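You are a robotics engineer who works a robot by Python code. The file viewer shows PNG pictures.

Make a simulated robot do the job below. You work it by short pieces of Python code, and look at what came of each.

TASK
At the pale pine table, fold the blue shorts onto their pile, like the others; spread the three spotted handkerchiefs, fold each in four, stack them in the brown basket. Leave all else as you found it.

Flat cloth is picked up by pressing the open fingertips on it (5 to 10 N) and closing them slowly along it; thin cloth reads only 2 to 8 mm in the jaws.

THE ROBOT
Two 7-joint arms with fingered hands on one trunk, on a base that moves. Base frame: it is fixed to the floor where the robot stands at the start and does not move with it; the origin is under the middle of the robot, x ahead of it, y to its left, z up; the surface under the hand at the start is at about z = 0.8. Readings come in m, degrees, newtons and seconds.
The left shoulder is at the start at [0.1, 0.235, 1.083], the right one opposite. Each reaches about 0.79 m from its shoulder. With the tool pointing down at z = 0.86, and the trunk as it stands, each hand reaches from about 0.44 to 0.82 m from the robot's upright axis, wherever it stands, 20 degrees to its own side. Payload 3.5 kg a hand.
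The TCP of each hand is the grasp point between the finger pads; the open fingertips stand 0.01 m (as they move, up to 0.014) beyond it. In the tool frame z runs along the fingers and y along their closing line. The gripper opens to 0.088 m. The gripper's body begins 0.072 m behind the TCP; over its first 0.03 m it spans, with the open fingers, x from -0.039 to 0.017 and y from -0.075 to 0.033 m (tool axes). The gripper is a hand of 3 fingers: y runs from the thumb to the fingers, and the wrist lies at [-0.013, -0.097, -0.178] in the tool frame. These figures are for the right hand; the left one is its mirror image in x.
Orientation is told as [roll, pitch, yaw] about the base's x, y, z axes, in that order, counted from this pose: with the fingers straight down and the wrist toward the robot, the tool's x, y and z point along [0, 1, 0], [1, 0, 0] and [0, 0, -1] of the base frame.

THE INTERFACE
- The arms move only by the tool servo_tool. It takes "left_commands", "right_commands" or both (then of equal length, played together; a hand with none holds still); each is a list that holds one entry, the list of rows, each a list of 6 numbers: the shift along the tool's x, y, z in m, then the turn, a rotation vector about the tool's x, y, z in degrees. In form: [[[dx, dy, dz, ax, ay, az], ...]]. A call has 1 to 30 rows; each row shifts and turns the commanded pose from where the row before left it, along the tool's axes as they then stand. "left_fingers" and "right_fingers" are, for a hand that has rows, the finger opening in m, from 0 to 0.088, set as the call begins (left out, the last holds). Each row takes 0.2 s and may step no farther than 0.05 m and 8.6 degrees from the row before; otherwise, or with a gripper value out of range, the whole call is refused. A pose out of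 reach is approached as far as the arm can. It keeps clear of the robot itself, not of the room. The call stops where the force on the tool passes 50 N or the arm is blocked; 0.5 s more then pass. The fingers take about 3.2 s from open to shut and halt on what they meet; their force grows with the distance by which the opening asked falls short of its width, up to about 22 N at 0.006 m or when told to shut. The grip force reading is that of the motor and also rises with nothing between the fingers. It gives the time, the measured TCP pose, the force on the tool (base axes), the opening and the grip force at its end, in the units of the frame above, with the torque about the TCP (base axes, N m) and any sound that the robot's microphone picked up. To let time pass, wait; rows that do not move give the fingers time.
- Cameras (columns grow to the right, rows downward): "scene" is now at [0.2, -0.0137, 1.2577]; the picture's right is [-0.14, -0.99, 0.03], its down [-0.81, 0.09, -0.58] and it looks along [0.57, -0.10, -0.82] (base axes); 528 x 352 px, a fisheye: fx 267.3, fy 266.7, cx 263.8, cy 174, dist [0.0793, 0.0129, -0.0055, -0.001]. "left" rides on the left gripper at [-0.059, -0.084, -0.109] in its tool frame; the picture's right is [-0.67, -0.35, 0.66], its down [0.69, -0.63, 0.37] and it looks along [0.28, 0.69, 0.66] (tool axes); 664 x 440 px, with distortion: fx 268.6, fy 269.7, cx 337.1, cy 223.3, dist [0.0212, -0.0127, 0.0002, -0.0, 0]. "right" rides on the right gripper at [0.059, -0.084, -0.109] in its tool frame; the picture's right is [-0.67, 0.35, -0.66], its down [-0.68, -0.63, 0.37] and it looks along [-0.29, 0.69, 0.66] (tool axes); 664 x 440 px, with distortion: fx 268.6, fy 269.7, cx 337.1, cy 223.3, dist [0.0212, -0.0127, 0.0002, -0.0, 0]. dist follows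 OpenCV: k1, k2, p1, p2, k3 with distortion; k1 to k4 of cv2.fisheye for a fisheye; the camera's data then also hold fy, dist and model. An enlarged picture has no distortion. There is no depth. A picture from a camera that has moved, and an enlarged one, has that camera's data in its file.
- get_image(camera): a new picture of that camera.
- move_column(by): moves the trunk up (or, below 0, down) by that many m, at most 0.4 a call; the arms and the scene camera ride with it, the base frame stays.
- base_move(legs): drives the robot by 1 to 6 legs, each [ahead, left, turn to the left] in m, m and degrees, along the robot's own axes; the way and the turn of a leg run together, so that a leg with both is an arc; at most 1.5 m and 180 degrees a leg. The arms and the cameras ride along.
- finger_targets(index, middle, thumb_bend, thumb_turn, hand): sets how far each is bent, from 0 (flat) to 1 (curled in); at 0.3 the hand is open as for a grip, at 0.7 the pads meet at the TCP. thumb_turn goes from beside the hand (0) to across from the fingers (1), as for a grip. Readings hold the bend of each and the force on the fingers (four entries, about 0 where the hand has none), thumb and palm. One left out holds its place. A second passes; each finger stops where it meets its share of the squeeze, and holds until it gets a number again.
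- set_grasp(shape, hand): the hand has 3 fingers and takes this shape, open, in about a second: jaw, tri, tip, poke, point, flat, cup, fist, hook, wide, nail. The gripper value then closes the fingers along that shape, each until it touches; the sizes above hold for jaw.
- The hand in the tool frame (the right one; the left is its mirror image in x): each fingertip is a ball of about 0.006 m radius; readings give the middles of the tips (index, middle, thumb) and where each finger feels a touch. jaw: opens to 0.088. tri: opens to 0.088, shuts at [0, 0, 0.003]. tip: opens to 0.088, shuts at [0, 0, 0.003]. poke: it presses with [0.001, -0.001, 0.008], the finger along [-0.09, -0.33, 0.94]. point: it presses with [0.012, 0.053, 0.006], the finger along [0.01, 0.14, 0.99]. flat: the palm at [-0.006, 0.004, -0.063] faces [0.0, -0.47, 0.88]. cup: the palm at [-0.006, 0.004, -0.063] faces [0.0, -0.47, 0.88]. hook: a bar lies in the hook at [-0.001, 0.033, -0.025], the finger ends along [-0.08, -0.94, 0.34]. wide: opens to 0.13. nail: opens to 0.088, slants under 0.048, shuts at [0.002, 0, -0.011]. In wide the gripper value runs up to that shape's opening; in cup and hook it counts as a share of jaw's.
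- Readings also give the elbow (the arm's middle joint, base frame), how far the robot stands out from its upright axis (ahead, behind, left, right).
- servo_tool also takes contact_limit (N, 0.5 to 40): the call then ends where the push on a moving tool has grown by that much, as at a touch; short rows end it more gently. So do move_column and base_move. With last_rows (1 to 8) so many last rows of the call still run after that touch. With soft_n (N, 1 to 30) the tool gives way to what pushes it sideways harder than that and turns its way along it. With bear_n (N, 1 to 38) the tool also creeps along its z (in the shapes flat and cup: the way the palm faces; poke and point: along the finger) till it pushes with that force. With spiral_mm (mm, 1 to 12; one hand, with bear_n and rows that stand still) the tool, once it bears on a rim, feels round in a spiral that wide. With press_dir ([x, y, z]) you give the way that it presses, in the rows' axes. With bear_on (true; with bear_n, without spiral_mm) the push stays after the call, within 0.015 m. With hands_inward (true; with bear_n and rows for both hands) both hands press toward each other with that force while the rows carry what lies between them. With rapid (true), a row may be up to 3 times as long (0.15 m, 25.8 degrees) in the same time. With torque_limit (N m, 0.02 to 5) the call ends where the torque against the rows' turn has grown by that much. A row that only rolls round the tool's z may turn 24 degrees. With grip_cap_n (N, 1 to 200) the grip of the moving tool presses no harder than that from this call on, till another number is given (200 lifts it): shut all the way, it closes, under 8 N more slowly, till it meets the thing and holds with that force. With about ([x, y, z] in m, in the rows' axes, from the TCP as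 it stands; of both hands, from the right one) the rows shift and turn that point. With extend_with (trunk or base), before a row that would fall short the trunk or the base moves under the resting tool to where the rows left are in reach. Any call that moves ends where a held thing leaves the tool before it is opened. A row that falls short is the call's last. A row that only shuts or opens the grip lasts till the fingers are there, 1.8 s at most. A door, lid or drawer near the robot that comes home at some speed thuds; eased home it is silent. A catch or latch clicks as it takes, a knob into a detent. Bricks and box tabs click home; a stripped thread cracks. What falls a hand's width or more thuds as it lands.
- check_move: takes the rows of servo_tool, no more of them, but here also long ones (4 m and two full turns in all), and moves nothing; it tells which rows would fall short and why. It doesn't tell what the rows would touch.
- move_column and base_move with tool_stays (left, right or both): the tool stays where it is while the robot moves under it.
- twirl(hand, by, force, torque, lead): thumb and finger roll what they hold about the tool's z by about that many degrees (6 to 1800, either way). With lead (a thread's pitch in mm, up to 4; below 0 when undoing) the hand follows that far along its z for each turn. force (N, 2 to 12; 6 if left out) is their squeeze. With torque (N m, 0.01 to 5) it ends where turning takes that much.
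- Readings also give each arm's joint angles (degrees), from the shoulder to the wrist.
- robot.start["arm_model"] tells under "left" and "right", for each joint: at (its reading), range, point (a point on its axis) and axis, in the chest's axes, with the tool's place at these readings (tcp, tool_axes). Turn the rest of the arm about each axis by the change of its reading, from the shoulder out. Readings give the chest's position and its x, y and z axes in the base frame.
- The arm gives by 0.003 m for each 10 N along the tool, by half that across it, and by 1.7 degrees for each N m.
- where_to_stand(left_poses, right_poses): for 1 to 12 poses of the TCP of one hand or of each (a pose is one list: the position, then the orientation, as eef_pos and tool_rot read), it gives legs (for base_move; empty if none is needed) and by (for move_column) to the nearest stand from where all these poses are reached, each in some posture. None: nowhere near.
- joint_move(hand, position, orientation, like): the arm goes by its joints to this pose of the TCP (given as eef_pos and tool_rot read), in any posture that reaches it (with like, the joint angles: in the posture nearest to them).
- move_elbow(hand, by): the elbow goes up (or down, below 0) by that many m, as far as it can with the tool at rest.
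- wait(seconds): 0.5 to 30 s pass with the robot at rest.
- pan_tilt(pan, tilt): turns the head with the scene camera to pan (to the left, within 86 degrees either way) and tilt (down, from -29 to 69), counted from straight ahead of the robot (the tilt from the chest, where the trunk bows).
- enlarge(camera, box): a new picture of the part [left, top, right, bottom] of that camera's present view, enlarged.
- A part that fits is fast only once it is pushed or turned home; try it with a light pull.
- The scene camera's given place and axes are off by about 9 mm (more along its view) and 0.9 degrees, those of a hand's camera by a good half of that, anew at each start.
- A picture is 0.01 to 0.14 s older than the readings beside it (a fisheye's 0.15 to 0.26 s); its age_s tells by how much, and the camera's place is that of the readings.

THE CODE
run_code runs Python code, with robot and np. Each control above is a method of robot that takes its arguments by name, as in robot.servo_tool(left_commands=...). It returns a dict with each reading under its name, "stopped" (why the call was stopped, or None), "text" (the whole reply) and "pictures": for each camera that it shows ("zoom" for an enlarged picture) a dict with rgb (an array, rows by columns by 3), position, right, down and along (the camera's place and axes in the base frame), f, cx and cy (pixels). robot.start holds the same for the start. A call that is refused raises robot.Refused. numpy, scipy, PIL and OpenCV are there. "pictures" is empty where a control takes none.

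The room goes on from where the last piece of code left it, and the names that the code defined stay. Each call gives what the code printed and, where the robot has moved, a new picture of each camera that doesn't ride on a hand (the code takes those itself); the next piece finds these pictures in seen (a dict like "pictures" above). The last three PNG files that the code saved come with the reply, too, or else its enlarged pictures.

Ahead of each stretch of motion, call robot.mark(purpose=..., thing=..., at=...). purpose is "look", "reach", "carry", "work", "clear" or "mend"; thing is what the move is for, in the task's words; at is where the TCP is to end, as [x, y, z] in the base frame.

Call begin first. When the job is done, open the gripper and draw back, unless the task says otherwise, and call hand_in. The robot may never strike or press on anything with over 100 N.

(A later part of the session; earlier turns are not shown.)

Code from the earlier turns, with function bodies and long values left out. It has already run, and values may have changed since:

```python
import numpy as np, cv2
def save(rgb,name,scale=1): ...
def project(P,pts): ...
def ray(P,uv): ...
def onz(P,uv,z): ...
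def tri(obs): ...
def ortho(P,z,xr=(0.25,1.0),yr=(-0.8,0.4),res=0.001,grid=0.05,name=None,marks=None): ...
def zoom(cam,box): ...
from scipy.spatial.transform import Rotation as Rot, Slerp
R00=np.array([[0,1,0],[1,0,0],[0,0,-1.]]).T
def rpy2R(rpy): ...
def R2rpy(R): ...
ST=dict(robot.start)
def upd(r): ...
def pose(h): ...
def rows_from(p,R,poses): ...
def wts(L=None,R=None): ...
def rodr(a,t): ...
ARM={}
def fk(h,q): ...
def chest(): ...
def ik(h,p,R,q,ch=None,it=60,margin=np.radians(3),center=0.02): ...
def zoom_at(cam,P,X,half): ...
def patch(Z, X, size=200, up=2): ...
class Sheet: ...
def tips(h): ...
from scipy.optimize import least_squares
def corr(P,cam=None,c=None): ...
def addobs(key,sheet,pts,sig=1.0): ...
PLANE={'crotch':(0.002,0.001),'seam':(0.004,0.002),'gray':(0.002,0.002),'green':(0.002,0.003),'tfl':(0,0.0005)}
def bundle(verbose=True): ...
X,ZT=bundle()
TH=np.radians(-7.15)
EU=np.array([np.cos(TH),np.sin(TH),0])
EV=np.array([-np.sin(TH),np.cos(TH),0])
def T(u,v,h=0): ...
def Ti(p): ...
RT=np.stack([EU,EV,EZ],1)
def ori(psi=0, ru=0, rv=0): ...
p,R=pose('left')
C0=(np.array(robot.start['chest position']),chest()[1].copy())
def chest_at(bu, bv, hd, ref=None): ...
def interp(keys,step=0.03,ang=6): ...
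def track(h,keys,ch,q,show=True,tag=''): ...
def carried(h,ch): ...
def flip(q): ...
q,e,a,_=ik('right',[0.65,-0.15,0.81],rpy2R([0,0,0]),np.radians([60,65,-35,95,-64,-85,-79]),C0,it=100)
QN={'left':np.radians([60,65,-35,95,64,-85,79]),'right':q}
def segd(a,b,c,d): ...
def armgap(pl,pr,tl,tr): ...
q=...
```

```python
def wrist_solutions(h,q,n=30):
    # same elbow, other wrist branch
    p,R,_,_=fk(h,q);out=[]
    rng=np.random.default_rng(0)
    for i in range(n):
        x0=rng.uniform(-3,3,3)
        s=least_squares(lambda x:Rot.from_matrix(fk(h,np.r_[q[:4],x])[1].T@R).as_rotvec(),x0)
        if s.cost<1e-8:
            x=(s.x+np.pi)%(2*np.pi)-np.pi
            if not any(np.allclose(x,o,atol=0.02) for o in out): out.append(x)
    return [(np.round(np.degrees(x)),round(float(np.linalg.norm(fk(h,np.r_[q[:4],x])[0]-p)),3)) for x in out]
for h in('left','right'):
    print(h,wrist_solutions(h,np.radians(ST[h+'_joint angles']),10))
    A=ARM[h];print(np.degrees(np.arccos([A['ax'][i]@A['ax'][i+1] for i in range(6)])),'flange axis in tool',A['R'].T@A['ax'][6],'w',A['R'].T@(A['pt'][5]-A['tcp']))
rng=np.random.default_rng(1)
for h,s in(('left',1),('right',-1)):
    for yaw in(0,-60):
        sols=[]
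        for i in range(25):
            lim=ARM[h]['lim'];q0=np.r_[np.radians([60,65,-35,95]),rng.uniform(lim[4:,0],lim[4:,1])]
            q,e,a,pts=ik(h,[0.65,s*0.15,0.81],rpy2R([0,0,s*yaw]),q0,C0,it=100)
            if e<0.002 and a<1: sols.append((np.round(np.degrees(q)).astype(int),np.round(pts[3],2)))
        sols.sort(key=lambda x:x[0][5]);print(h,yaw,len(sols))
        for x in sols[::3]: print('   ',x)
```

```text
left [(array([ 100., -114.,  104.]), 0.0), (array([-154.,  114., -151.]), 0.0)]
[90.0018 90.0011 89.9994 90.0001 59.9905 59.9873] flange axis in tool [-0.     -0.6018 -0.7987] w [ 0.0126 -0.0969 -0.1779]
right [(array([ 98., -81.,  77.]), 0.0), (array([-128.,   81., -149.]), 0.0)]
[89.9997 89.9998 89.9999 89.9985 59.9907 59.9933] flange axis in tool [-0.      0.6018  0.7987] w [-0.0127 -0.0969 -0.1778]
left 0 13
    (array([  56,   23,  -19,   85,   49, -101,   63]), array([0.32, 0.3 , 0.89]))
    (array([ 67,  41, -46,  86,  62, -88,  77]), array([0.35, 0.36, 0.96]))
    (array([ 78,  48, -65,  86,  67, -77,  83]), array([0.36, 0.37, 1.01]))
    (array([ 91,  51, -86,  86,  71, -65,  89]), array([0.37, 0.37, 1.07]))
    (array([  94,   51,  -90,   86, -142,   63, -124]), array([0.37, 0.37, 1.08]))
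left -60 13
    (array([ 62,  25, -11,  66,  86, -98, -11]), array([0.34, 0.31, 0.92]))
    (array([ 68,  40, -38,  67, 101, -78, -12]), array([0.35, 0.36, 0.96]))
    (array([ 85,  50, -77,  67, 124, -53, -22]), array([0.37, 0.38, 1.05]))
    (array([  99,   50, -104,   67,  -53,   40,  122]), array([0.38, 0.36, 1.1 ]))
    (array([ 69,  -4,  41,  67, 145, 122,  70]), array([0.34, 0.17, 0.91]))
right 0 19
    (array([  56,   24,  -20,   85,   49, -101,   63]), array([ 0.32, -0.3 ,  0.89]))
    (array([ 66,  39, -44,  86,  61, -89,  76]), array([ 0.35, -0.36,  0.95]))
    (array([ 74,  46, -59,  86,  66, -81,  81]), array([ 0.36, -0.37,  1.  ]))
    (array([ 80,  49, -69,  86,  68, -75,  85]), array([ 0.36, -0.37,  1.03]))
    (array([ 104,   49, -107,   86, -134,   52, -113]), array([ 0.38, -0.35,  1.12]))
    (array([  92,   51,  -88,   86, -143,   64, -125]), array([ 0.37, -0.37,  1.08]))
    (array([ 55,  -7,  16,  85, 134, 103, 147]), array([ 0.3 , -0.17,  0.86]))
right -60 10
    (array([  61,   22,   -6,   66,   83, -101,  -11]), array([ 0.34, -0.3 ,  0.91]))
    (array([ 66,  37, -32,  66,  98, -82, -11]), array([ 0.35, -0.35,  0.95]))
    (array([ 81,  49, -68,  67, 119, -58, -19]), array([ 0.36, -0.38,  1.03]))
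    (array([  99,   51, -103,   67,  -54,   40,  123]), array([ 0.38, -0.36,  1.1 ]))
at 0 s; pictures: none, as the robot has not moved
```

```python
QN={'left':np.radians([67,41,-46,86,62,-88,77]),'right':np.radians([67,41,-46,86,62,-88,77])}
def simfold(bu,bv,hd,D,psr,rvr=10,psl=-90):
    print(bu,bv,hd,D,psr)
    ch1=chest_at(bu,bv,hd);ch2=chest_at(bu,bv-D,hd);out={}
    for h,u,L,psi,H,tl,rv in (('left',-0.155,0.305,psl,0.19,40,0),('right',0.245,0.19,psr,0.09,30,rvr)):
        q,_,_,_=ik(h,T(u,L,0.06),ori(psi,0,rv),QN[h] if h=='right' else np.radians([60,70,-35,121,135,-94,-18]),ch1,it=100)
        k1=[(T(u,L,0.06),ori(psi,0,rv)),(T(u,L,0.01),ori(psi,0,rv)),(T(u,D/2,H),ori(psi,tl/2,rv))];k2=[(T(u,-D/2,H),ori(psi,tl/2,rv)),(T(u,-L,0.02),ori(psi,tl,rv))]
        q,r1=track(h,k1,ch1,q);q,r2=track(h,k2,ch2,q);out[h]=[(x[1],k[0]) for x,k in zip(r1+r2,k1[1:]+k2[1:])]
    print('gaps',[round(armgap(a[0],b[0],a[1],b[1]),3) for a,b in zip(out['left'],out['right'])])
for a in [(-0.47,0.0,12,0.27,45),(-0.46,0.0,14,0.28,60),(-0.46,0.0,14,0.28,75,15),(-0.46,0.02,12,0.30,30)]: simfold(*a)
```

```text
-0.47 0.0 12 0.27 45
 l err 0.000 0 [ 32.  74. -27. 121. 128. -83. -37.] elb [-0.39  0.54  0.2 ] wr [-0.14  0.4   0.19] sw 0.34
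 l err 0.000 0 [ 99.  55. -56. 129. 138. -99.  26.] elb [-0.19  0.44  0.34] wr [-0.14  0.17  0.39] sw 0.30
 l err 0.000 0 [105.   6. -86.  97. 117. -97.  40.] elb [-0.12 -0.07  0.28] wr [-0.14 -0.35  0.22] sw 0.43
 r err 0.000 0 [ 90.   5. -52.  22.  66. -46.  12.] elb [-0.07 -0.07  0.22] wr [0.16 0.11 0.17] sw 0.59
 r err 0.000 0 [ 80.  28. -46.  61.  70. -51.  25.] elb [-0.03 -0.2   0.2 ] wr [0.16 0.02 0.23] sw 0.53
 r err 0.000 0 [ 64.  33. -40.  63.  86. -31.  -4.] elb [-0.06 -0.52  0.14] wr [ 0.16 -0.34  0.12] sw 0.53
gaps [np.float64(0.386), np.float64(0.313), np.float64(0.164)]
-0.46 0.0 14 0.28 60
 l err 0.000 0 [ 34.  72. -29. 122. 128. -84. -36.] elb [-0.39  0.54  0.19] wr [-0.14  0.4   0.19] sw 0.34
 l err 0.000 0 [ 99.  54. -57. 130. 138. -98.  26.] elb [-0.19  0.45  0.34] wr [-0.14  0.17  0.39] sw 0.30
 l err 0.000 0 [105.   6. -86.  99. 116. -97.  40.] elb [-0.12 -0.07  0.28] wr [-0.14 -0.35  0.22] sw 0.43
 r err 0.000 0 [ 86.  12. -49.  31.  77. -51.  -5.] elb [-0.04 -0.09  0.21] wr [0.18 0.1  0.18] sw 0.58
 r err 0.000 0 [ 77.  31. -42.  62.  83. -53.   2.] elb [-0.02 -0.2   0.19] wr [0.18 0.01 0.23] sw 0.53
 r err 0.000 0 [ 60.  30. -30.  61. 100. -42. -30.] elb [-0.06 -0.52  0.12] wr [ 0.18 -0.35  0.12] sw 0.53
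gaps [np.float64(0.408), np.float64(0.333), np.float64(0.162)]
-0.46 0.0 14 0.28 75
 l err 0.000 0 [ 34.  72. -29. 122. 128. -84. -36.] elb [-0.39  0.54  0.19] wr [-0.14  0.4   0.19] sw 0.34
 l err 0.000 0 [ 99.  54. -57. 130. 138. -98.  26.] elb [-0.19  0.45  0.34] wr [-0.14  0.17  0.39] sw 0.30
 l err 0.000 0 [105.   6. -86.  99. 116. -97.  40.] elb [-0.12 -0.07  0.28] wr [-0.14 -0.35  0.22] sw 0.43
 r err 0.000 0 [ 88.  11. -47.  26.  87. -52. -31.] elb [-0.04 -0.08  0.22] wr [0.19 0.09 0.18] sw 0.59
 r err 0.000 0 [ 77.  29. -40.  58.  94. -55. -23.] elb [-0.02 -0.19  0.19] wr [0.19 0.   0.23] sw 0.54
 r err 0.000 0 [ 61.  27. -24.  56. 110. -51. -55.] elb [-0.06 -0.5   0.12] wr [ 0.2  -0.36  0.12] sw 0.55
gaps [np.float64(0.412), np.float64(0.337), np.float64(0.155)]
-0.46 0.02 12 0.3 30
 l err 0.000 0 [ 32.  73. -28. 125. 125. -81. -34.] elb [-0.38  0.56  0.19] wr [-0.14  0.4   0.19] sw 0.32
 l err 0.000 0 [ 99.  54. -56. 131. 137. -99.  28.] elb [-0.18  0.46  0.34] wr [-0.14  0.18  0.39] sw 0.30
 l err 0.000 0 [105.   8. -86. 101. 116. -97.  42.] elb [-0.11 -0.07  0.28] wr [-0.14 -0.35  0.22] sw 0.42
 r err 0.000 0 [ 84.  13. -55.  45.  50. -59.  51.] elb [-0.04 -0.09  0.19] wr [0.14 0.13 0.17] sw 0.56
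 r err 0.000 0 [ 78.  29. -47.  70.  56. -60.  55.] elb [-0.03 -0.18  0.19] wr [0.14 0.05 0.23] sw 0.52
 r err 0.000 0 [ 64.  34. -45.  71.  53. -33.  45.] elb [-0.05 -0.54  0.14] wr [ 0.14 -0.33  0.13] sw 0.51
gaps [np.float64(0.369), np.float64(0.299), np.float64(0.174)]
at 0 s; pictures: none, as the robot has not moved
```

```python
from scipy.interpolate import PchipInterpolator
def _curve(keys):
    P=np.array([k[0] for k in keys],float);Rs=[k[1] for k in keys]
    seg=[max(np.linalg.norm(P[i+1]-P[i]),np.degrees(Rot.from_matrix(Rs[i].T@Rs[i+1]).magnitude())*0.005,1e-5) for i in range(len(P)-1)]
    return P,Rs,np.array(seg)
def plan(keysd,step=0.035,ang=7.5,nmin=2,smooth=True,ease=True):
    # keysd: {hand:[(p,R),...]} with equal numbers of keys; start pose is added
    cur={h:_curve([pose(h)]+[(np.asarray(p,float),R) for p,R in ks]) for h,ks in keysd.items()}
    seg=np.max([c[2] for c in cur.values()],0);s=np.r_[0,np.cumsum(seg)];s/=s[-1]
    n=nmin
    while True:
        t=np.arange(1,n+1)/n
        if ease and n>4:
            a=min(0.25,2.5/n);vm=1/(1-a);t=np.where(t<a,vm*t*t/(2*a),np.where(t>1-a,1-vm*(1-t)**2/(2*a),vm*(t-a/2)))
        t=np.clip(t,0,1);out={};ok=True
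        for h,(P,Rs,_) in cur.items():
            pp=PchipInterpolator(s,P)(t) if (smooth and len(P)>2) else np.stack([np.interp(t,s,P[:,i]) for i in range(3)],1)
            RR=Slerp(s,Rot.from_matrix(np.array(Rs)))(t).as_matrix()
            rows=np.array(rows_from(P[0],Rs[0],list(zip(pp,RR))));out[h]=rows
            if np.linalg.norm(rows[:,:3],axis=1).max()>step or np.linalg.norm(rows[:,3:],axis=1).max()>ang: ok=False
        if ok: return out
        n+=1
def brief(r=None):
    if r is not None and r.get('stopped'): print('STOPPED:',r['stopped'])
    for h in('left','right'):
        p,R=pose(h);print(h[0],'uvh',Ti(p),'rpy',np.round(R2rpy(RT.T@R),1),'F',ST[h+'_ft_force'],'open',ST[h+'_opening'],'grip',ST[h+'_grip_force'],'ff',ST[h+'_finger forces'],'q',np.round(ST[h+'_joint angles']).astype(int))
    print('t',ST['time'],'base',ST['robot x, y, heading'],'chest',ST['chest position'])
    if r is not None:
        for k,v in r.items():
            if k not in robot.start and k!='pictures': print('  ',k,':',v)
def chk(rows):
    kw={h+'_commands':[np.asarray(r).tolist()] for h,r in rows.items()}
    n=len(next(iter(rows.values())))
    if n>30: kw={h+'_commands':[np.asarray(r).tolist()[:30]] for h,r in rows.items()}
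    t=robot.check_move(**kw)['text'];ok='fall short' not in t
    return ok,'\n'.join(l for l in t.split('\n') if 'fingertips' not in l)
def run(rows,lf=None,rf=None,quiet=False,**kw):
    n=len(next(iter(rows.values())));r=None
    cuts=np.linspace(0,n,int(np.ceil(n/30))+1).astype(int)
    for a,b in zip(cuts[:-1],cuts[1:]):
        k={h+'_commands':[np.asarray(x)[a:b].tolist()] for h,x in rows.items()}
        if lf is not None and a==0: k['left_fingers']=lf
        if rf is not None and a==0: k['right_fingers']=rf
        r=upd(robot.servo_tool(**k,**kw))
        if r['stopped']: break
    if not quiet: brief(r)
    return r
def go(L=None,R=None,lf=None,rf=None,step=0.035,ang=7.5,nmin=2,smooth=True,force=False,quiet=False,**kw):
    d={}
    if L is not None: d['left']=L
    if R is not None: d['right']=R
    rows=plan(d,step,ang,nmin,smooth);ok,t=chk(rows)
    if not ok:
        print(t)
        if not force: raise RuntimeError('falls short')
    return run(rows,lf,rf,quiet,**kw)
def mark(purpose,thing,at): robot.mark(purpose=purpose,thing=thing,at=[float(x) for x in at])
def basepose():
    x,y,hd=ST['robot x, y, heading'];return Ti([x,y,ZT])[:2],hd-np.degrees(TH)
def leg_to(bu,bv,hd):
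    x,y,h0=ST['robot x, y, heading'];tgt=T(bu,bv)[:2];dth=np.radians(hd+np.degrees(TH)-h0);h0=np.radians(h0)
    d=tgt-[x,y];a=h0+dth/2;loc=np.array([[np.cos(a),np.sin(a)],[-np.sin(a),np.cos(a)]])@d
    if abs(dth)>1e-3: loc*=(dth/2)/np.sin(dth/2)
    return [float(loc[0]),float(loc[1]),float(np.degrees(dth))]
def snap(cam):
    r=robot.get_image(camera=cam);P=r['pictures'][cam];P['cam']=cam;return corr(P)
def zoomc(cam,box):
    Z=zoom(cam,box);Z['cam']=cam;return corr(Z)
def top(P,h=0.002,ur=(-0.28,0.58),vr=(-0.9,0.42),res=0.001,grid=0.05,name=None,marks=None):
    Q=dict(P);Q['position']=Ti(P['position'])
    for k in('right','down','along'): Q[k]=RT.T@P[k]
    return ortho(Q,h,ur,vr,res,grid,name,marks)
pL=T(-0.158,0.295,0.07);pR=T(0.243,0.185,0.13)
mark('reach','blue shorts',pL)
leg=leg_to(-0.462,0.01,13);print(leg)
r=upd(robot.base_move(legs=[leg]));brief(r);print(basepose())
go(L=[(pL,ori(-90))],lf=0.036,step=0.04)
print(ST['left_fingertips'])
```

```text
[0.127834793504141, -0.004401878505432527, 5.85]
l uvh [0.0244 0.2951 0.1999] rpy [ 0.1  0.  12.8] F [0.2, 0.2, -1.5] open 0.0876 grip 0.1 ff [0.0, 0.0, 0.1, 0.0, 0.0, 0.1] q [  84   64  -46  118  101 -114  104]
r uvh [ 0.0584 -0.1988  0.1687] rpy [ 0.1  0.2 12.8] F [-1.6, 0.4, -0.6] open 0.0876 grip 0.0 ff [0.0, 0.0, 0.1, 0.0, 0.1, 0.2] q [  33   99   -8  131 -128   81 -149]
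t 1.9 base [0.1277, -0.0003, 5.8] chest [0.1706, 0.0057, 1.0785]
(array([-0.4616,  0.009 ]), np.float64(12.95))
l uvh [-0.1587  0.296   0.0709] rpy [  0.   -0.1 -90. ] F [-0.5, 0.8, -0.7] open 0.036 grip 0.1 ff [0.0, 0.0, 0.0, 0.1, 0.0, 0.0] q [ 33  70 -16 128 135 -96 -20]
r uvh [ 0.0583 -0.1988  0.1685] rpy [ 0.   0.2 12.8] F [-1.9, 0.4, -0.7] open 0.0876 grip 0.1 ff [0.0, 0.0, 0.0, 0.0, 0.1, 0.1] q [  33   99   -8  131 -128   81 -149]
t 6.2 base [0.1276, -0.0003, 5.8] chest [0.1699, 0.0059, 1.0782]
   left joints allow a turn about the tool's z of : [190.0, -40.0]
[[-0.0049, 0.0237, 0.0032], [0.0102, 0.0235, 0.0029], [0.0, -0.025, 0.0025]]
at 6 s; pictures: scene
```

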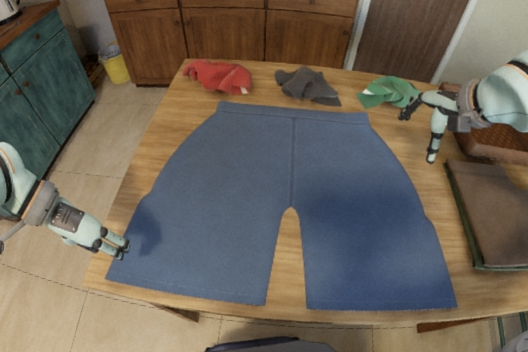

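```python
S1=snap('scene');R1=snap('right')
Hg1=zoomc('scene',[345,50,433,138]);Hk1=zoomc('scene',[264,40,352,128]);Hr1=zoomc('scene',[174,35,262,123]);Bk1=zoomc('scene',[408,150,528,290])
Rq=ori(60,0,10)
q,e,a,pts=ik('right',pR,Rq,np.radians([80,25,-49,45,77,-55,-5]),it=100);print(np.degrees(q),e,a)
mark('reach','blue shorts',pR)
r=upd(robot.joint_move(hand='right',position=pR.tolist(),orientation=R2rpy(Rq).tolist(),like=np.degrees(q).tolist()));brief(r)
L2=snap('left');R2=snap('right');S2=snap('scene')
save(np.hstack([L2['rgb'],R2['rgb']]),'z1.png')
a=top(L2,ur=(-0.26,-0.02),vr=(0.16,0.4),res=0.0005,grid=0.02,marks=Ti(tips('left')))
b=top(R2,ur=(0.12,0.36),vr=(0.06,0.3),res=0.0005,grid=0.02,marks=Ti(tips('right')))
c=top(S2,ur=(0.12,0.36),vr=(0.06,0.3),res=0.0005,grid=0.02,marks=Ti(tips('right')))
save(np.hstack([a,b,c]),'z2.png')
top(S1,name='o.png')
```

```text
[ 93.3246  19.7693 -46.8832  44.3501  82.6627 -68.0561   7.1247] 1.1920658701924663e-05 0.0022418853422565524
l uvh [-0.1588  0.2967  0.0706] rpy [ -0.1  -0.2 -90. ] F [-1.4, 2.0, -0.7] open 0.036 grip 0.0 ff [0.0, 0.1, 0.0, 0.0, 0.1, 0.0] q [ 33  70 -16 129 135 -96 -20]
r uvh [0.2444 0.1864 0.128 ] rpy [-8.7 -5.1 60.4] F [0.9, -1.2, -0.5] open 0.0878 grip 0.2 ff [0.1, 0.0, 0.0, 0.0, 0.0, 0.0] q [ 92  20 -45  47  81 -69   8]
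t 10.0 base [0.1275, -0.0003, 5.8] chest [0.1711, 0.0075, 1.0782]
at 10 s; pictures: scene, z1.png, z2.png, o.png
```

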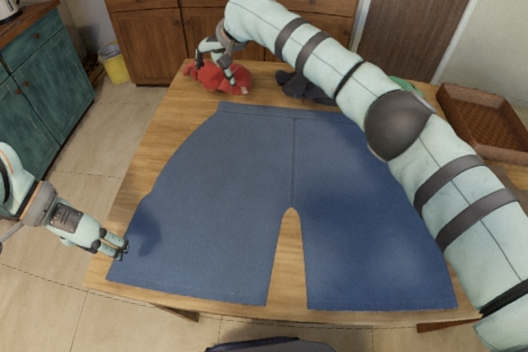

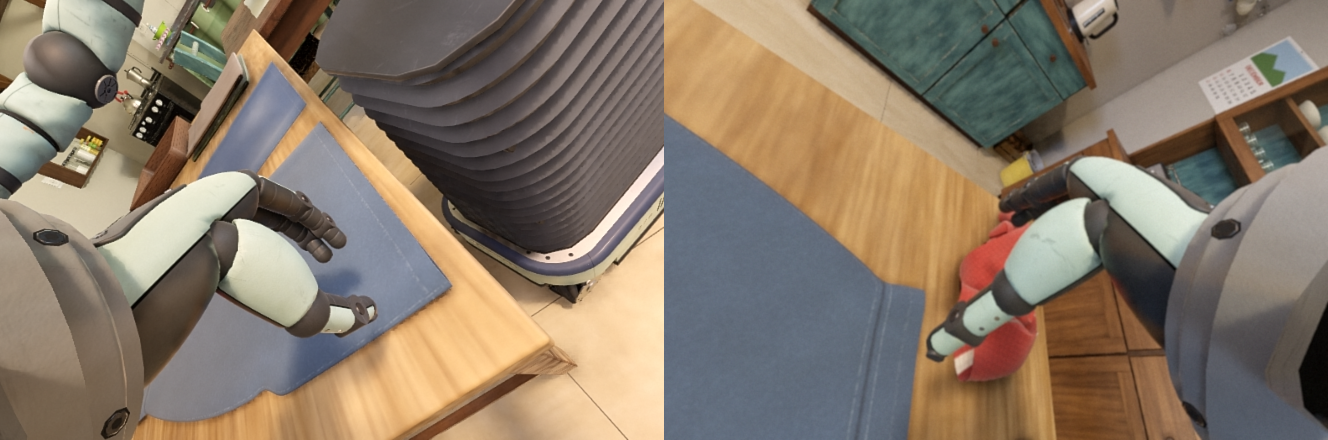

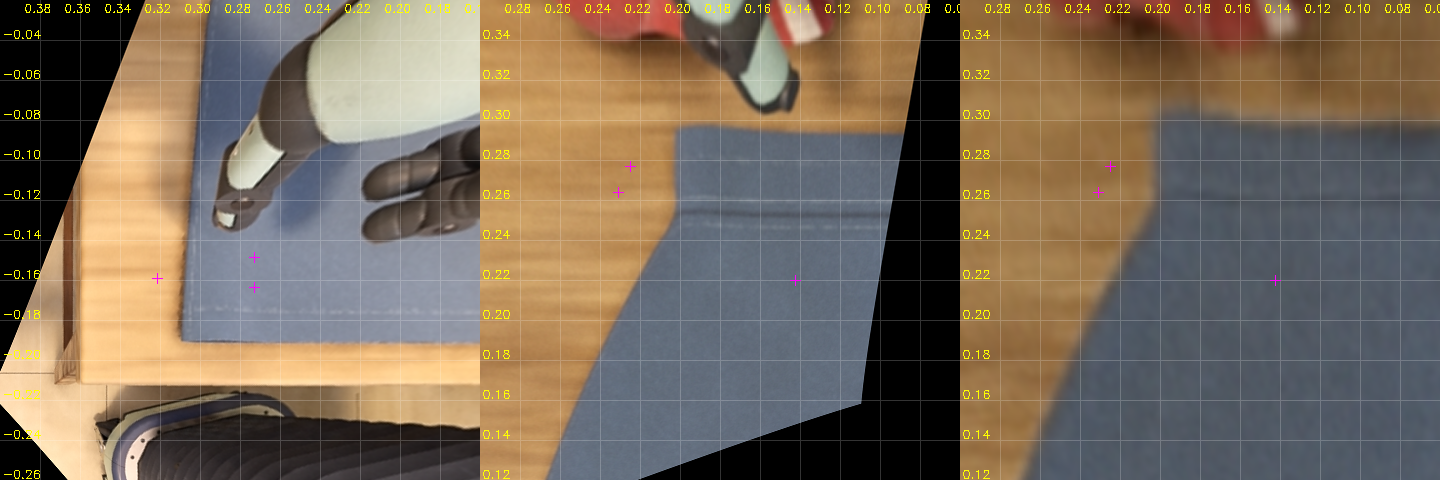

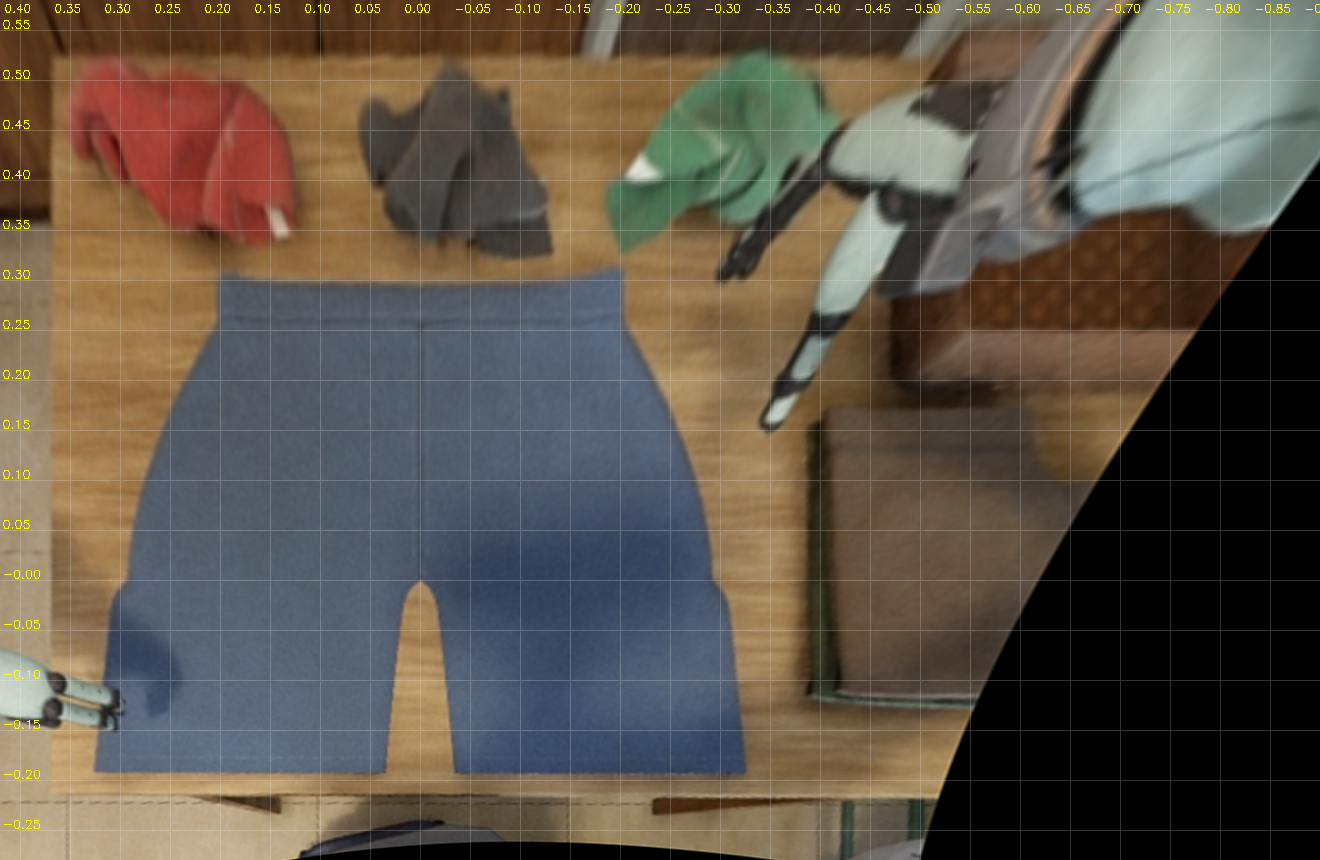

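```python
CUR={'s':('scene',S2,44),'l':('left',L2,56),'r':('right',R2,56)}
def zc(c,X,half=None):
    cam,P,hf=CUR[c];Z=zoom_at(cam,P,X,half or hf);Z['cam']=cam;return corr(Z)
def refresh():
    global SC,LC,RC
    SC,LC,RC=snap('scene'),snap('left'),snap('right');CUR.update({'s':('scene',SC,44),'l':('left',LC,56),'r':('right',RC,56)})
sh=Sheet(cols=4,size=190)
for n,(X,cs) in {'hemL':(T(-0.19,0.32,0.003),'sl'),'tnl':(T(-0.213,0.365,0),'sl'),'notchL':(T(-0.0,0.295,0.003),'sl'),'hemIL':(T(-0.19,0.035,0.003),'sl'),'wl':(T(0.258,0.201,0.005),'sr'),'wtl':(T(0.297,0.2,0.008),'sr')}.items():
    for c in cs: sh.add(n+'_'+c,zc(c,X),X)
sh.save('z1.png')
```

```text
at 10 s; pictures: z1.png
```

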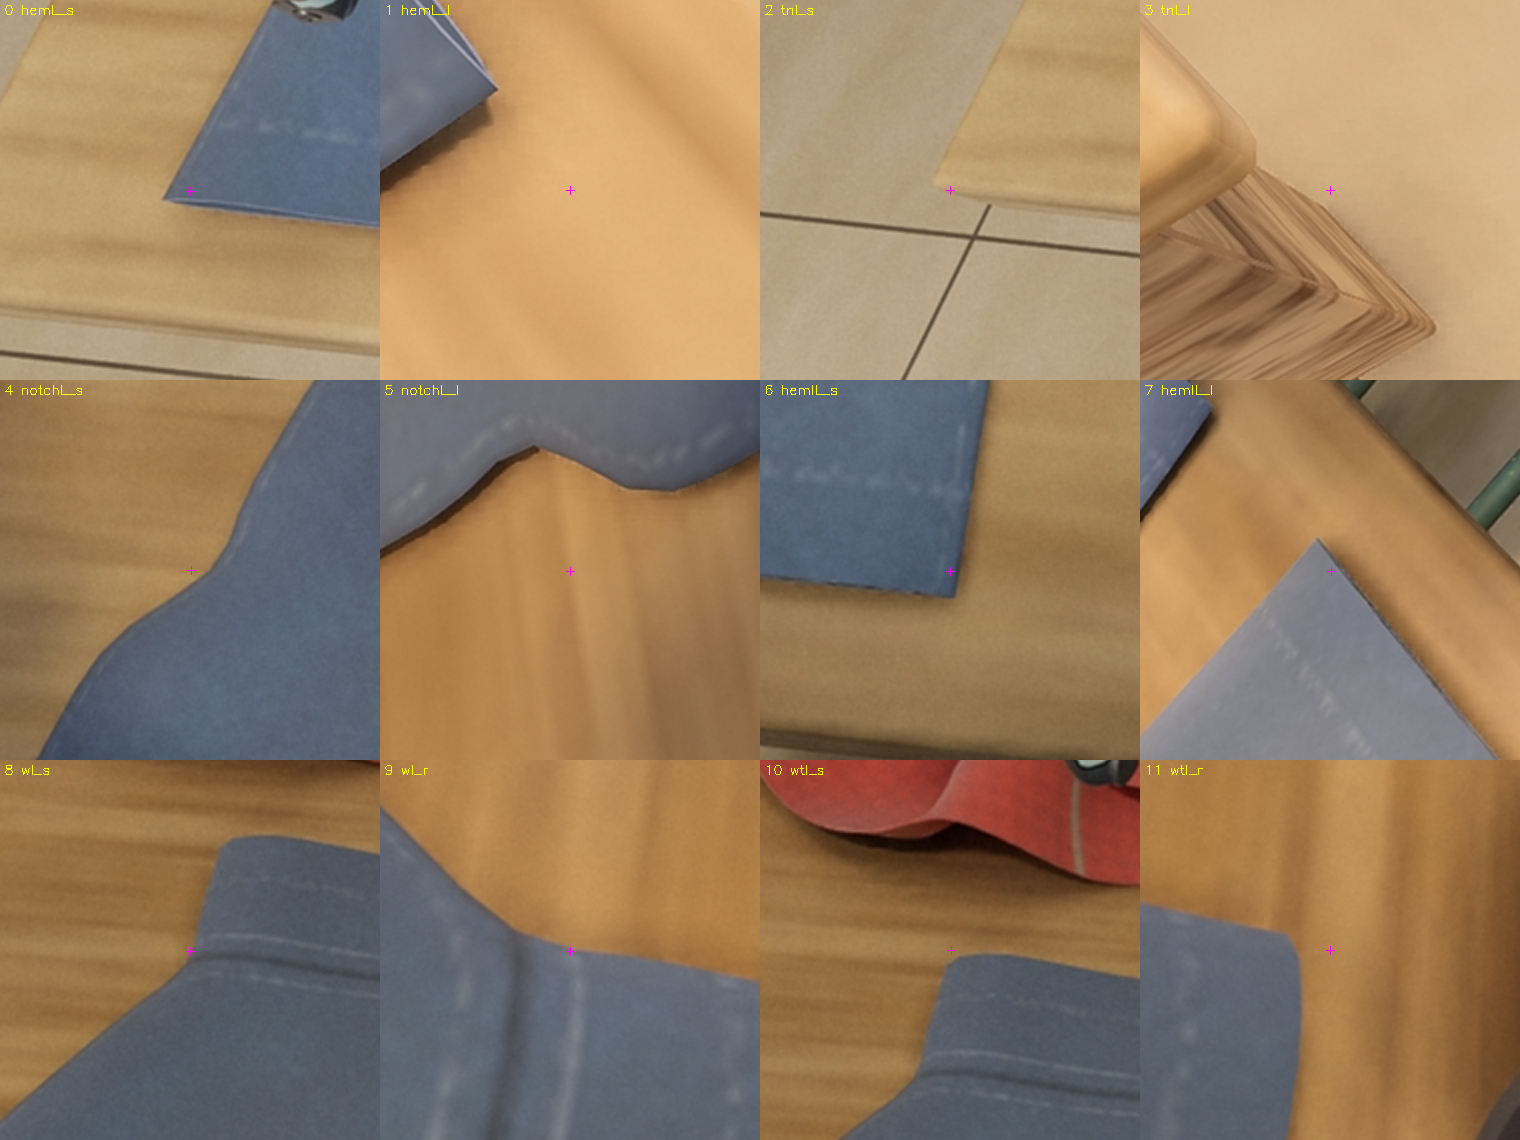

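```python
addobs('hemL',sh,[(163,199),(497,90)]);addobs('tnl',sh,[(935,181),(1232,142)],5);addobs('notchL',sh,[(215,566),(536,446)],3);addobs('hemIL',sh,[(955,598),(1318,540)])
addobs('wl',sh,[(192,961),(519,932)],4)
PLANE.update({'tnl':(-0.002,0.002),'hemIL':(0.003,0.002)})
ZT_old=ZT
X,zt=bundle();print({k:Ti(v) for k,v in X.items()})
```

```text
scene [ 1.9 -2.4  5. ] [ 0.48 -0.31  0.13]
left [-1.  -0.3 -6.1] [-0.2   0.28 -0.1 ]
right [ 4.4  5.4 -6.1] [ 0.14  0.15 -0.05]
zt 0.7990623224665445 cost 14.617890968989979
[('seam', 's', (np.float64(-0.2), np.float64(3.1)))]
{'crotch': array([-0.005 , -0.0006,  0.0079]), 'gray': array([ 0.3149, -0.1325,  0.0078]), 'green': array([ 0.3164, -0.198 ,  0.0074]), 'hemIL': array([-0.1942,  0.0332,  0.0087]), 'hemL': array([-0.1935,  0.3169,  0.0141]), 'notchL': array([-0.0031,  0.2857,  0.0097]), 'pile': array([-0.1218, -0.3811,  0.0353]), 'red': array([0.347 , 0.1814, 0.0328]), 'seam': array([ 0.2402, -0.0002,  0.0119]), 'tfl': array([0.5147, 0.3622, 0.0062]), 'tnl': array([-0.2126,  0.3641,  0.0045]), 'wl': array([0.2447, 0.1979, 0.014 ]), 'wr': array([ 0.2503, -0.199 ,  0.0099])}
at 10 s; pictures: none, as the robot has not moved
```

```python
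ZT=0.799
def still(n): return np.zeros((n,6))
gL=T(-0.162,0.284,0.022);gR=T(0.231,0.171,0.024)
mark('reach','blue shorts',T(-0.162,0.284,0.012))
go(L=[(gL,ori(-90))],R=[(gR,ori(60))],rf=0.036,lf=0.036,step=0.02)
r=run({'left':still(6),'right':still(6)},bear_n=7)
print(r['text'])
print(Ti(tips('left')),Ti(tips('right')))
refresh();save(np.hstack([LC['rgb'],RC['rgb']]),'z1.png')
```

```text
l uvh [-0.1621  0.2826  0.0223] rpy [  0.3   0.2 -90. ] F [-0.3, 1.2, -1.3] open 0.036 grip 0.1 ff [0.0, 0.0, 0.0, 0.0, 0.0, 0.0] q [ 30  65 -19 129 125 -94 -22]
r uvh [0.2295 0.1685 0.026 ] rpy [-0.1  0.1 60. ] F [-0.6, 1.5, -0.1] open 0.0354 grip 0.1 ff [0.0, 0.0, 0.0, 0.0, 0.0, 0.1] q [ 86  16 -43  38  85 -68   0]
t 12.6 base [0.1275, -0.0003, 5.8] chest [0.171, 0.0072, 1.0782]
   left joints allow a turn about the tool's z of : [190.0, -40.0]
   right joints allow a turn about the tool's z of : [80.0, -10.0]
l uvh [-0.1622  0.2823  0.012 ] rpy [  0.3  -0.2 -89.9] F [1.0, -0.4, 9.0] open 0.0365 grip 0.2 ff [0.0, 0.0, 0.0, 0.0, 0.0, 0.1] q [ 29  64 -20 128 124 -93 -23]
r uvh [0.2289 0.1687 0.0159] rpy [ 0.   0.1 60.2] F [0.2, 1.0, 2.1] open 0.0356 grip 0.2 ff [0.1, 0.1, 0.0, 0.0, 0.0, 0.1] q [ 85  15 -43  37  84 -66  -1]
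t 14.3 base [0.1276, -0.0003, 5.8] chest [0.1704, 0.0069, 1.0784]
   left_mean force : [0.63, -0.08, 2.64]
   right_mean force : [-0.36, 0.66, 1.8]
   left joints allow a turn about the tool's z of : [200.0, -50.0]
   right joints allow a turn about the tool's z of : [70.0, -10.0]
time: 14.3
left_eef_pos: [0.4588, 0.2336, 0.811]
left_tool_rot: [0.3, -0.2, -97.0]
left_ft_force: [1.0, -0.4, 9.0]
left_mean force: [0.63, -0.08, 2.64]
left_moment: [-0.2, 0.07, 0.24]
left_opening: 0.0365
left_grip_force: 0.2
left_shape: jaw
left_bend: [0.55, 0.54, 0.53, 1.0]
left_finger forces: [0.0, 0.0, 0.0, 0.0, 0.0, 0.1]
left_fingertips: [[-0.0047, 0.0233, 0.0026], [0.0102, 0.0235, 0.0029], [0.0, -0.025, 0.0025]]
left_joint angles: [28.6, 64.0, -19.8, 128.2, 123.8, -93.2, -23.1]
left_elbow: [0.265, 0.513, 0.941]
right_eef_pos: [0.8327, 0.0722, 0.8149]
right_tool_rot: [0.0, 0.1, 53.0]
right_ft_force: [0.2, 1.0, 2.1]
right_mean force: [-0.36, 0.66, 1.8]
right_moment: [-0.16, 0.07, 0.02]
right_opening: 0.0356
right_grip_force: 0.2
right_shape: jaw
right_bend: [0.54, 0.54, 0.53, 1.0]
right_finger forces: [0.1, 0.1, 0.0, 0.0, 0.0, 0.1]
right_fingertips: [[0.0058, 0.0232, 0.0039], [-0.0084, 0.0234, 0.0025], [-0.0009, -0.0239, 0.0022]]
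right_joint angles: [85.2, 15.4, -42.6, 36.7, 84.5, -66.4, -1.1]
right_elbow: [0.538, -0.1671, 1.003]
left joints allow a turn about the tool's z of: [200.0, -50.0]
right joints allow a turn about the tool's z of: [70.0, -10.0]
trunk travel left (down, up): [-0.16, 0.294]
robot x, y, heading: [0.1276, -0.0003, 5.8]
stands out: [0.76, 0.26, 0.57, 0.3]
chest position: [0.1704, 0.0069, 1.0784]
chest axes: [[0.9684, 0.0967, -0.2299], [-0.0996, 0.995, -0.0007], [0.2287, 0.0236, 0.9732]]
head pan, tilt: [-8.0, 41.6]
[[-0.1668  0.259   0.0095]
 [-0.1519  0.2588  0.0092]
 [-0.1623  0.3073  0.0094]] [[0.2354 0.1917 0.012 ]
 [0.2478 0.1848 0.0134]
 [0.2178 0.1475 0.0137]]
at 14 s; pictures: scene, z1.png
```

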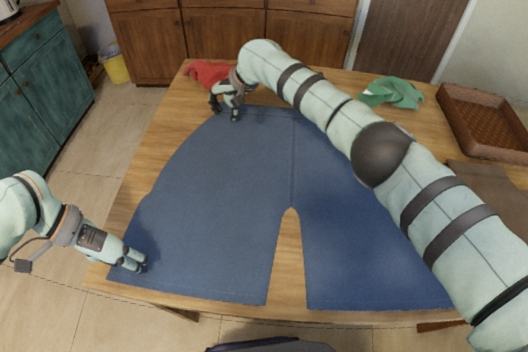

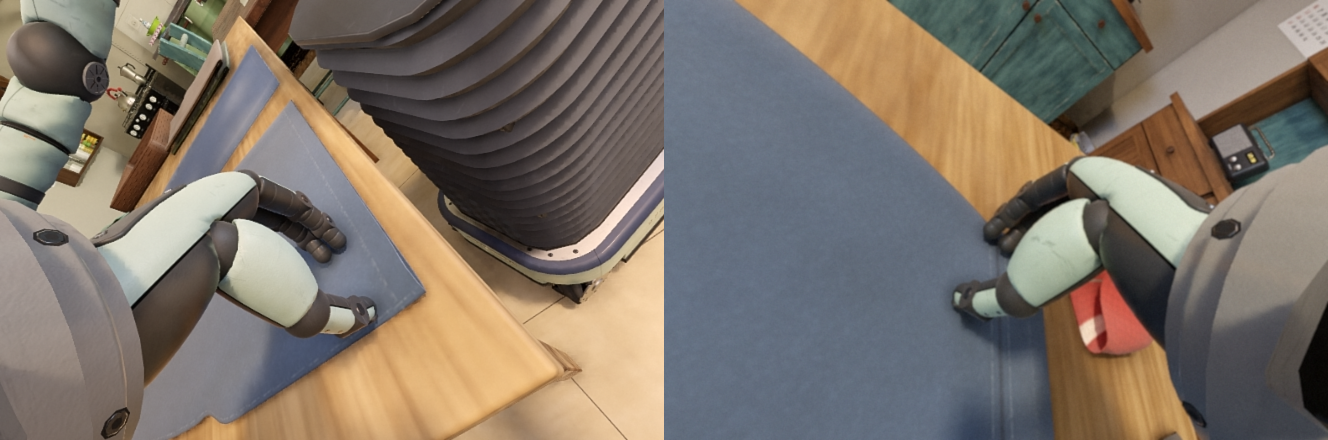

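```python
mark('reach','blue shorts',T(-0.162,0.274,0.012))
r=run({'left':still(4),'right':still(4)},bear_n=7)
n=9
rl=still(n);rr=still(n);rl[:6,1]=0.0016;rr[:6,1]=-0.0016
r=run({'left':rl,'right':rr},lf=0.0,rf=0.0,bear_n=7)
print(ST['left_fingertips'],ST['right_fingertips'])
refresh();save(np.hstack([LC['rgb'],RC['rgb']]),'z1.png')
save(np.hstack([zc('l',pose('left')[0],90)['rgb'],zc('r',pose('right')[0],90)['rgb']]),'z2.png')
save(np.hstack([zc('s',pose('left')[0])['rgb'],zc('s',pose('right')[0])['rgb']]),'z3.png')
```

```text
l uvh [-0.1622  0.2824  0.0123] rpy [  0.4  -0.2 -89.8] F [1.2, 1.5, 6.1] open 0.0363 grip 0.2 ff [0.0, 0.0, 0.0, 0.0, 0.0, 0.0] q [ 29  64 -20 128 124 -93 -23]
r uvh [0.2293 0.1693 0.0131] rpy [-0.1  0.  60.2] F [0.6, -0.2, 3.7] open 0.0357 grip 0.1 ff [0.1, 0.1, 0.0, 0.0, 0.0, 0.0] q [ 85  15 -42  36  84 -66  -2]
t 15.6 base [0.1276, -0.0003, 5.8] chest [0.1703, 0.0073, 1.0783]
   left_mean force : [1.19, 0.79, 7.54]
   right_mean force : [0.17, -0.29, 3.47]
   left joints allow a turn about the tool's z of : [200.0, -50.0]
   right joints allow a turn about the tool's z of : [70.0, -10.0]
l uvh [-0.1628  0.2723  0.0137] rpy [  0.4   0.  -89.9] F [1.6, 0.3, 8.3] open 0.0 grip 22.2 ff [0.0, 0.0, 0.1, 0.0, 0.0, 0.0] q [ 30  63 -21 129 122 -93 -21]
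r uvh [0.2235 0.1609 0.013 ] rpy [-0.1  0.1 60.1] F [-1.0, 1.2, 7.2] open 0.0 grip 21.8 ff [0.0, 0.1, 0.0, 0.0, 0.0, 0.1] q [ 83  18 -43  42  84 -67   2]
t 17.9 base [0.1276, -0.0003, 5.8] chest [0.1692, 0.0069, 1.0784]
   left_mean force : [0.87, -0.37, 8.51]
   right_mean force : [1.13, 3.24, 7.44]
   left joints allow a turn about the tool's z of : [200.0, -40.0]
   right joints allow a turn about the tool's z of : [80.0, -10.0]
[[-0.0052, 0.0051, 0.0048], [0.0088, 0.0035, 0.0038], [0.0013, -0.0083, 0.0036]] [[0.0052, 0.0022, 0.0029], [-0.0093, 0.0024, 0.0032], [0.0006, -0.009, 0.0027]]
at 18 s; pictures: scene, z1.png, z2.png, z3.png
```

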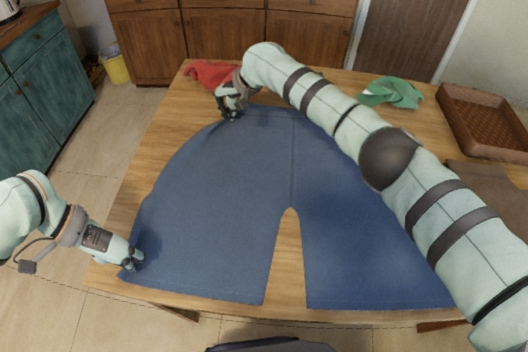

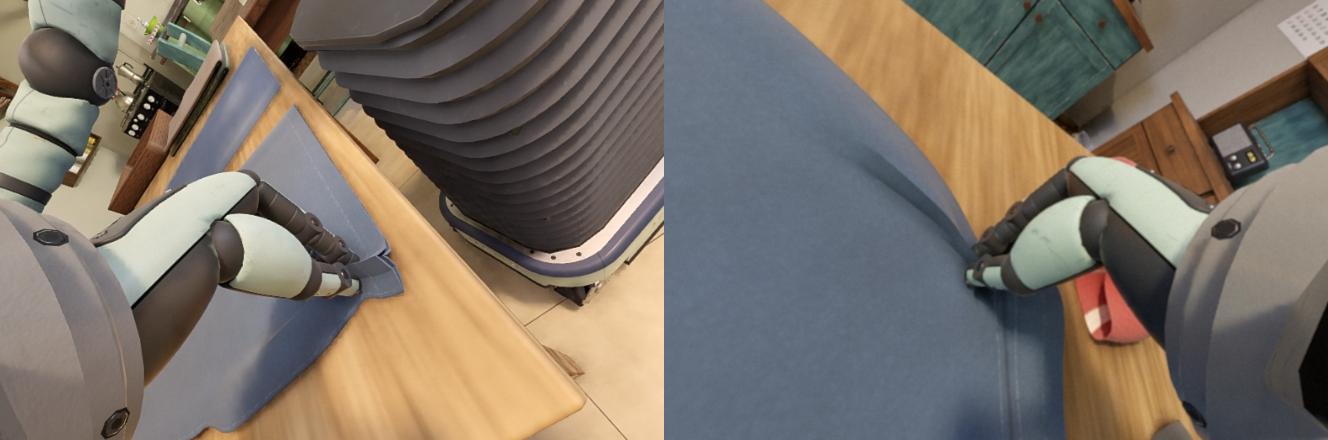

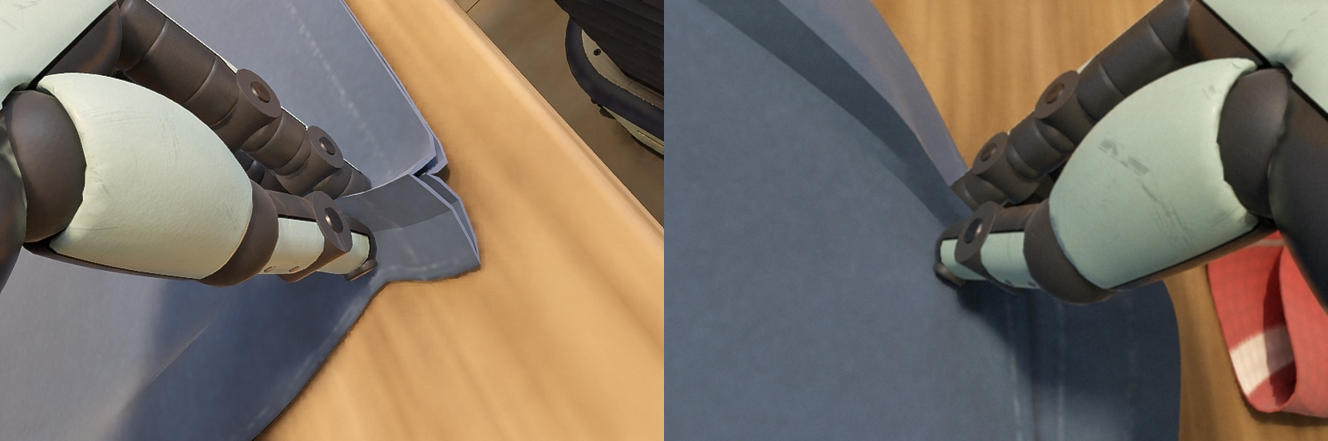

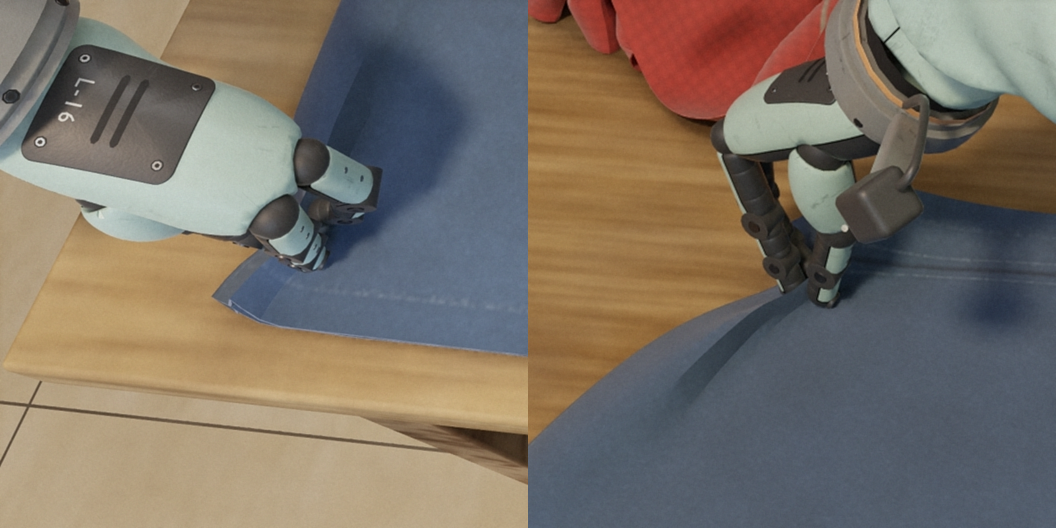

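```python
D=0.22
def chest_shift(dv,du=0):
    c,C=chest();return c+dv*EV+du*EU,C
def qnow(h): return np.radians(ST[h+'_joint angles'])
kL1=[(T(-0.163,0.245,0.06),ori(-90,5)),(T(-0.163,0.115,0.205),ori(-90,22))]
kR1=[(T(0.223,0.15,0.04),ori(62,4)),(T(0.222,0.108,0.10),ori(68,14))]
out={}
for h,k1,kend in(('left',kL1,(T(-0.163,-0.268,0.03),ori(-90,40))),('right',kR1,(T(0.222,-0.16,0.03),ori(85,28)))):
    q,r1=track(h,[pose(h)]+k1,chest(),qnow(h));q,r2=track(h,[(k1[-1][0]-D*EV,k1[-1][1]),kend],chest_shift(-D),q);out[h]=(r2[-1][1],kend[0])
print(armgap(out['left'][0],out['right'][0],out['left'][1],out['right'][1]))
mark('work','blue shorts',kL1[-1][0])
go(L=kL1,R=kR1,step=0.022)
refresh();save(np.hstack([LC['rgb'],RC['rgb']]),'z1.png');save(SC['rgb'],'s.png',2)
```

```text
l err 0.000 0 [ 45.  65. -29. 134. 124. -95.  -6.] elb [-0.33  0.54  0.17] wr [-0.15  0.33  0.25] sw 0.28
 l err 0.000 0 [ 106.   47.  -57.  127.  140. -101.   34.] elb [-0.16  0.42  0.35] wr [-0.15  0.14  0.41] sw 0.31
 l err 0.000 0 [109.   1. -84.  94. 120. -97.  41.] elb [-0.12 -0.03  0.29] wr [-0.15 -0.31  0.23] sw 0.44
 r err 0.000 0 [ 81.  21. -40.  47.  88. -69.  -0.] elb [-0.03 -0.14  0.19] wr [0.19 0.05 0.21] sw 0.56
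 r err 0.000 0 [ 76.  30. -31.  59. 100. -74.  -6.] elb [-0.03 -0.2   0.19] wr [ 0.2  -0.03  0.25] sw 0.54
 r err 0.000 0 [ 67.  26. -14.  45. 118. -83. -48.] elb [-0.05 -0.42  0.14] wr [ 0.23 -0.33  0.14] sw 0.56
0.11540065169626675
l uvh [-0.1617  0.1155  0.2013] rpy [ -0.4  22.2 -90.1] F [0.6, -0.4, -1.7] open 0.0 grip 21.8 ff [0.1, 0.0, 0.0, 0.0, 0.1, 0.0] q [ 102   45  -53  128  141 -107   39]
r uvh [0.2223 0.1067 0.0967] rpy [  5.5 -12.7  67. ] F [-0.3, 1.3, -0.7] open 0.0 grip 22.3 ff [0.0, 0.1, 0.0, 0.0, 0.1, 0.1] q [ 76  31 -32  62  99 -74  -4]
t 21.9 base [0.1275, -0.0003, 5.8] chest [0.1714, 0.006, 1.0789]
   left joints allow a turn about the tool's z of : [40.0, -110.0]
   right joints allow a turn about the tool's z of : [130.0, -30.0]
at 22 s; pictures: scene, z1.png, s.png
```

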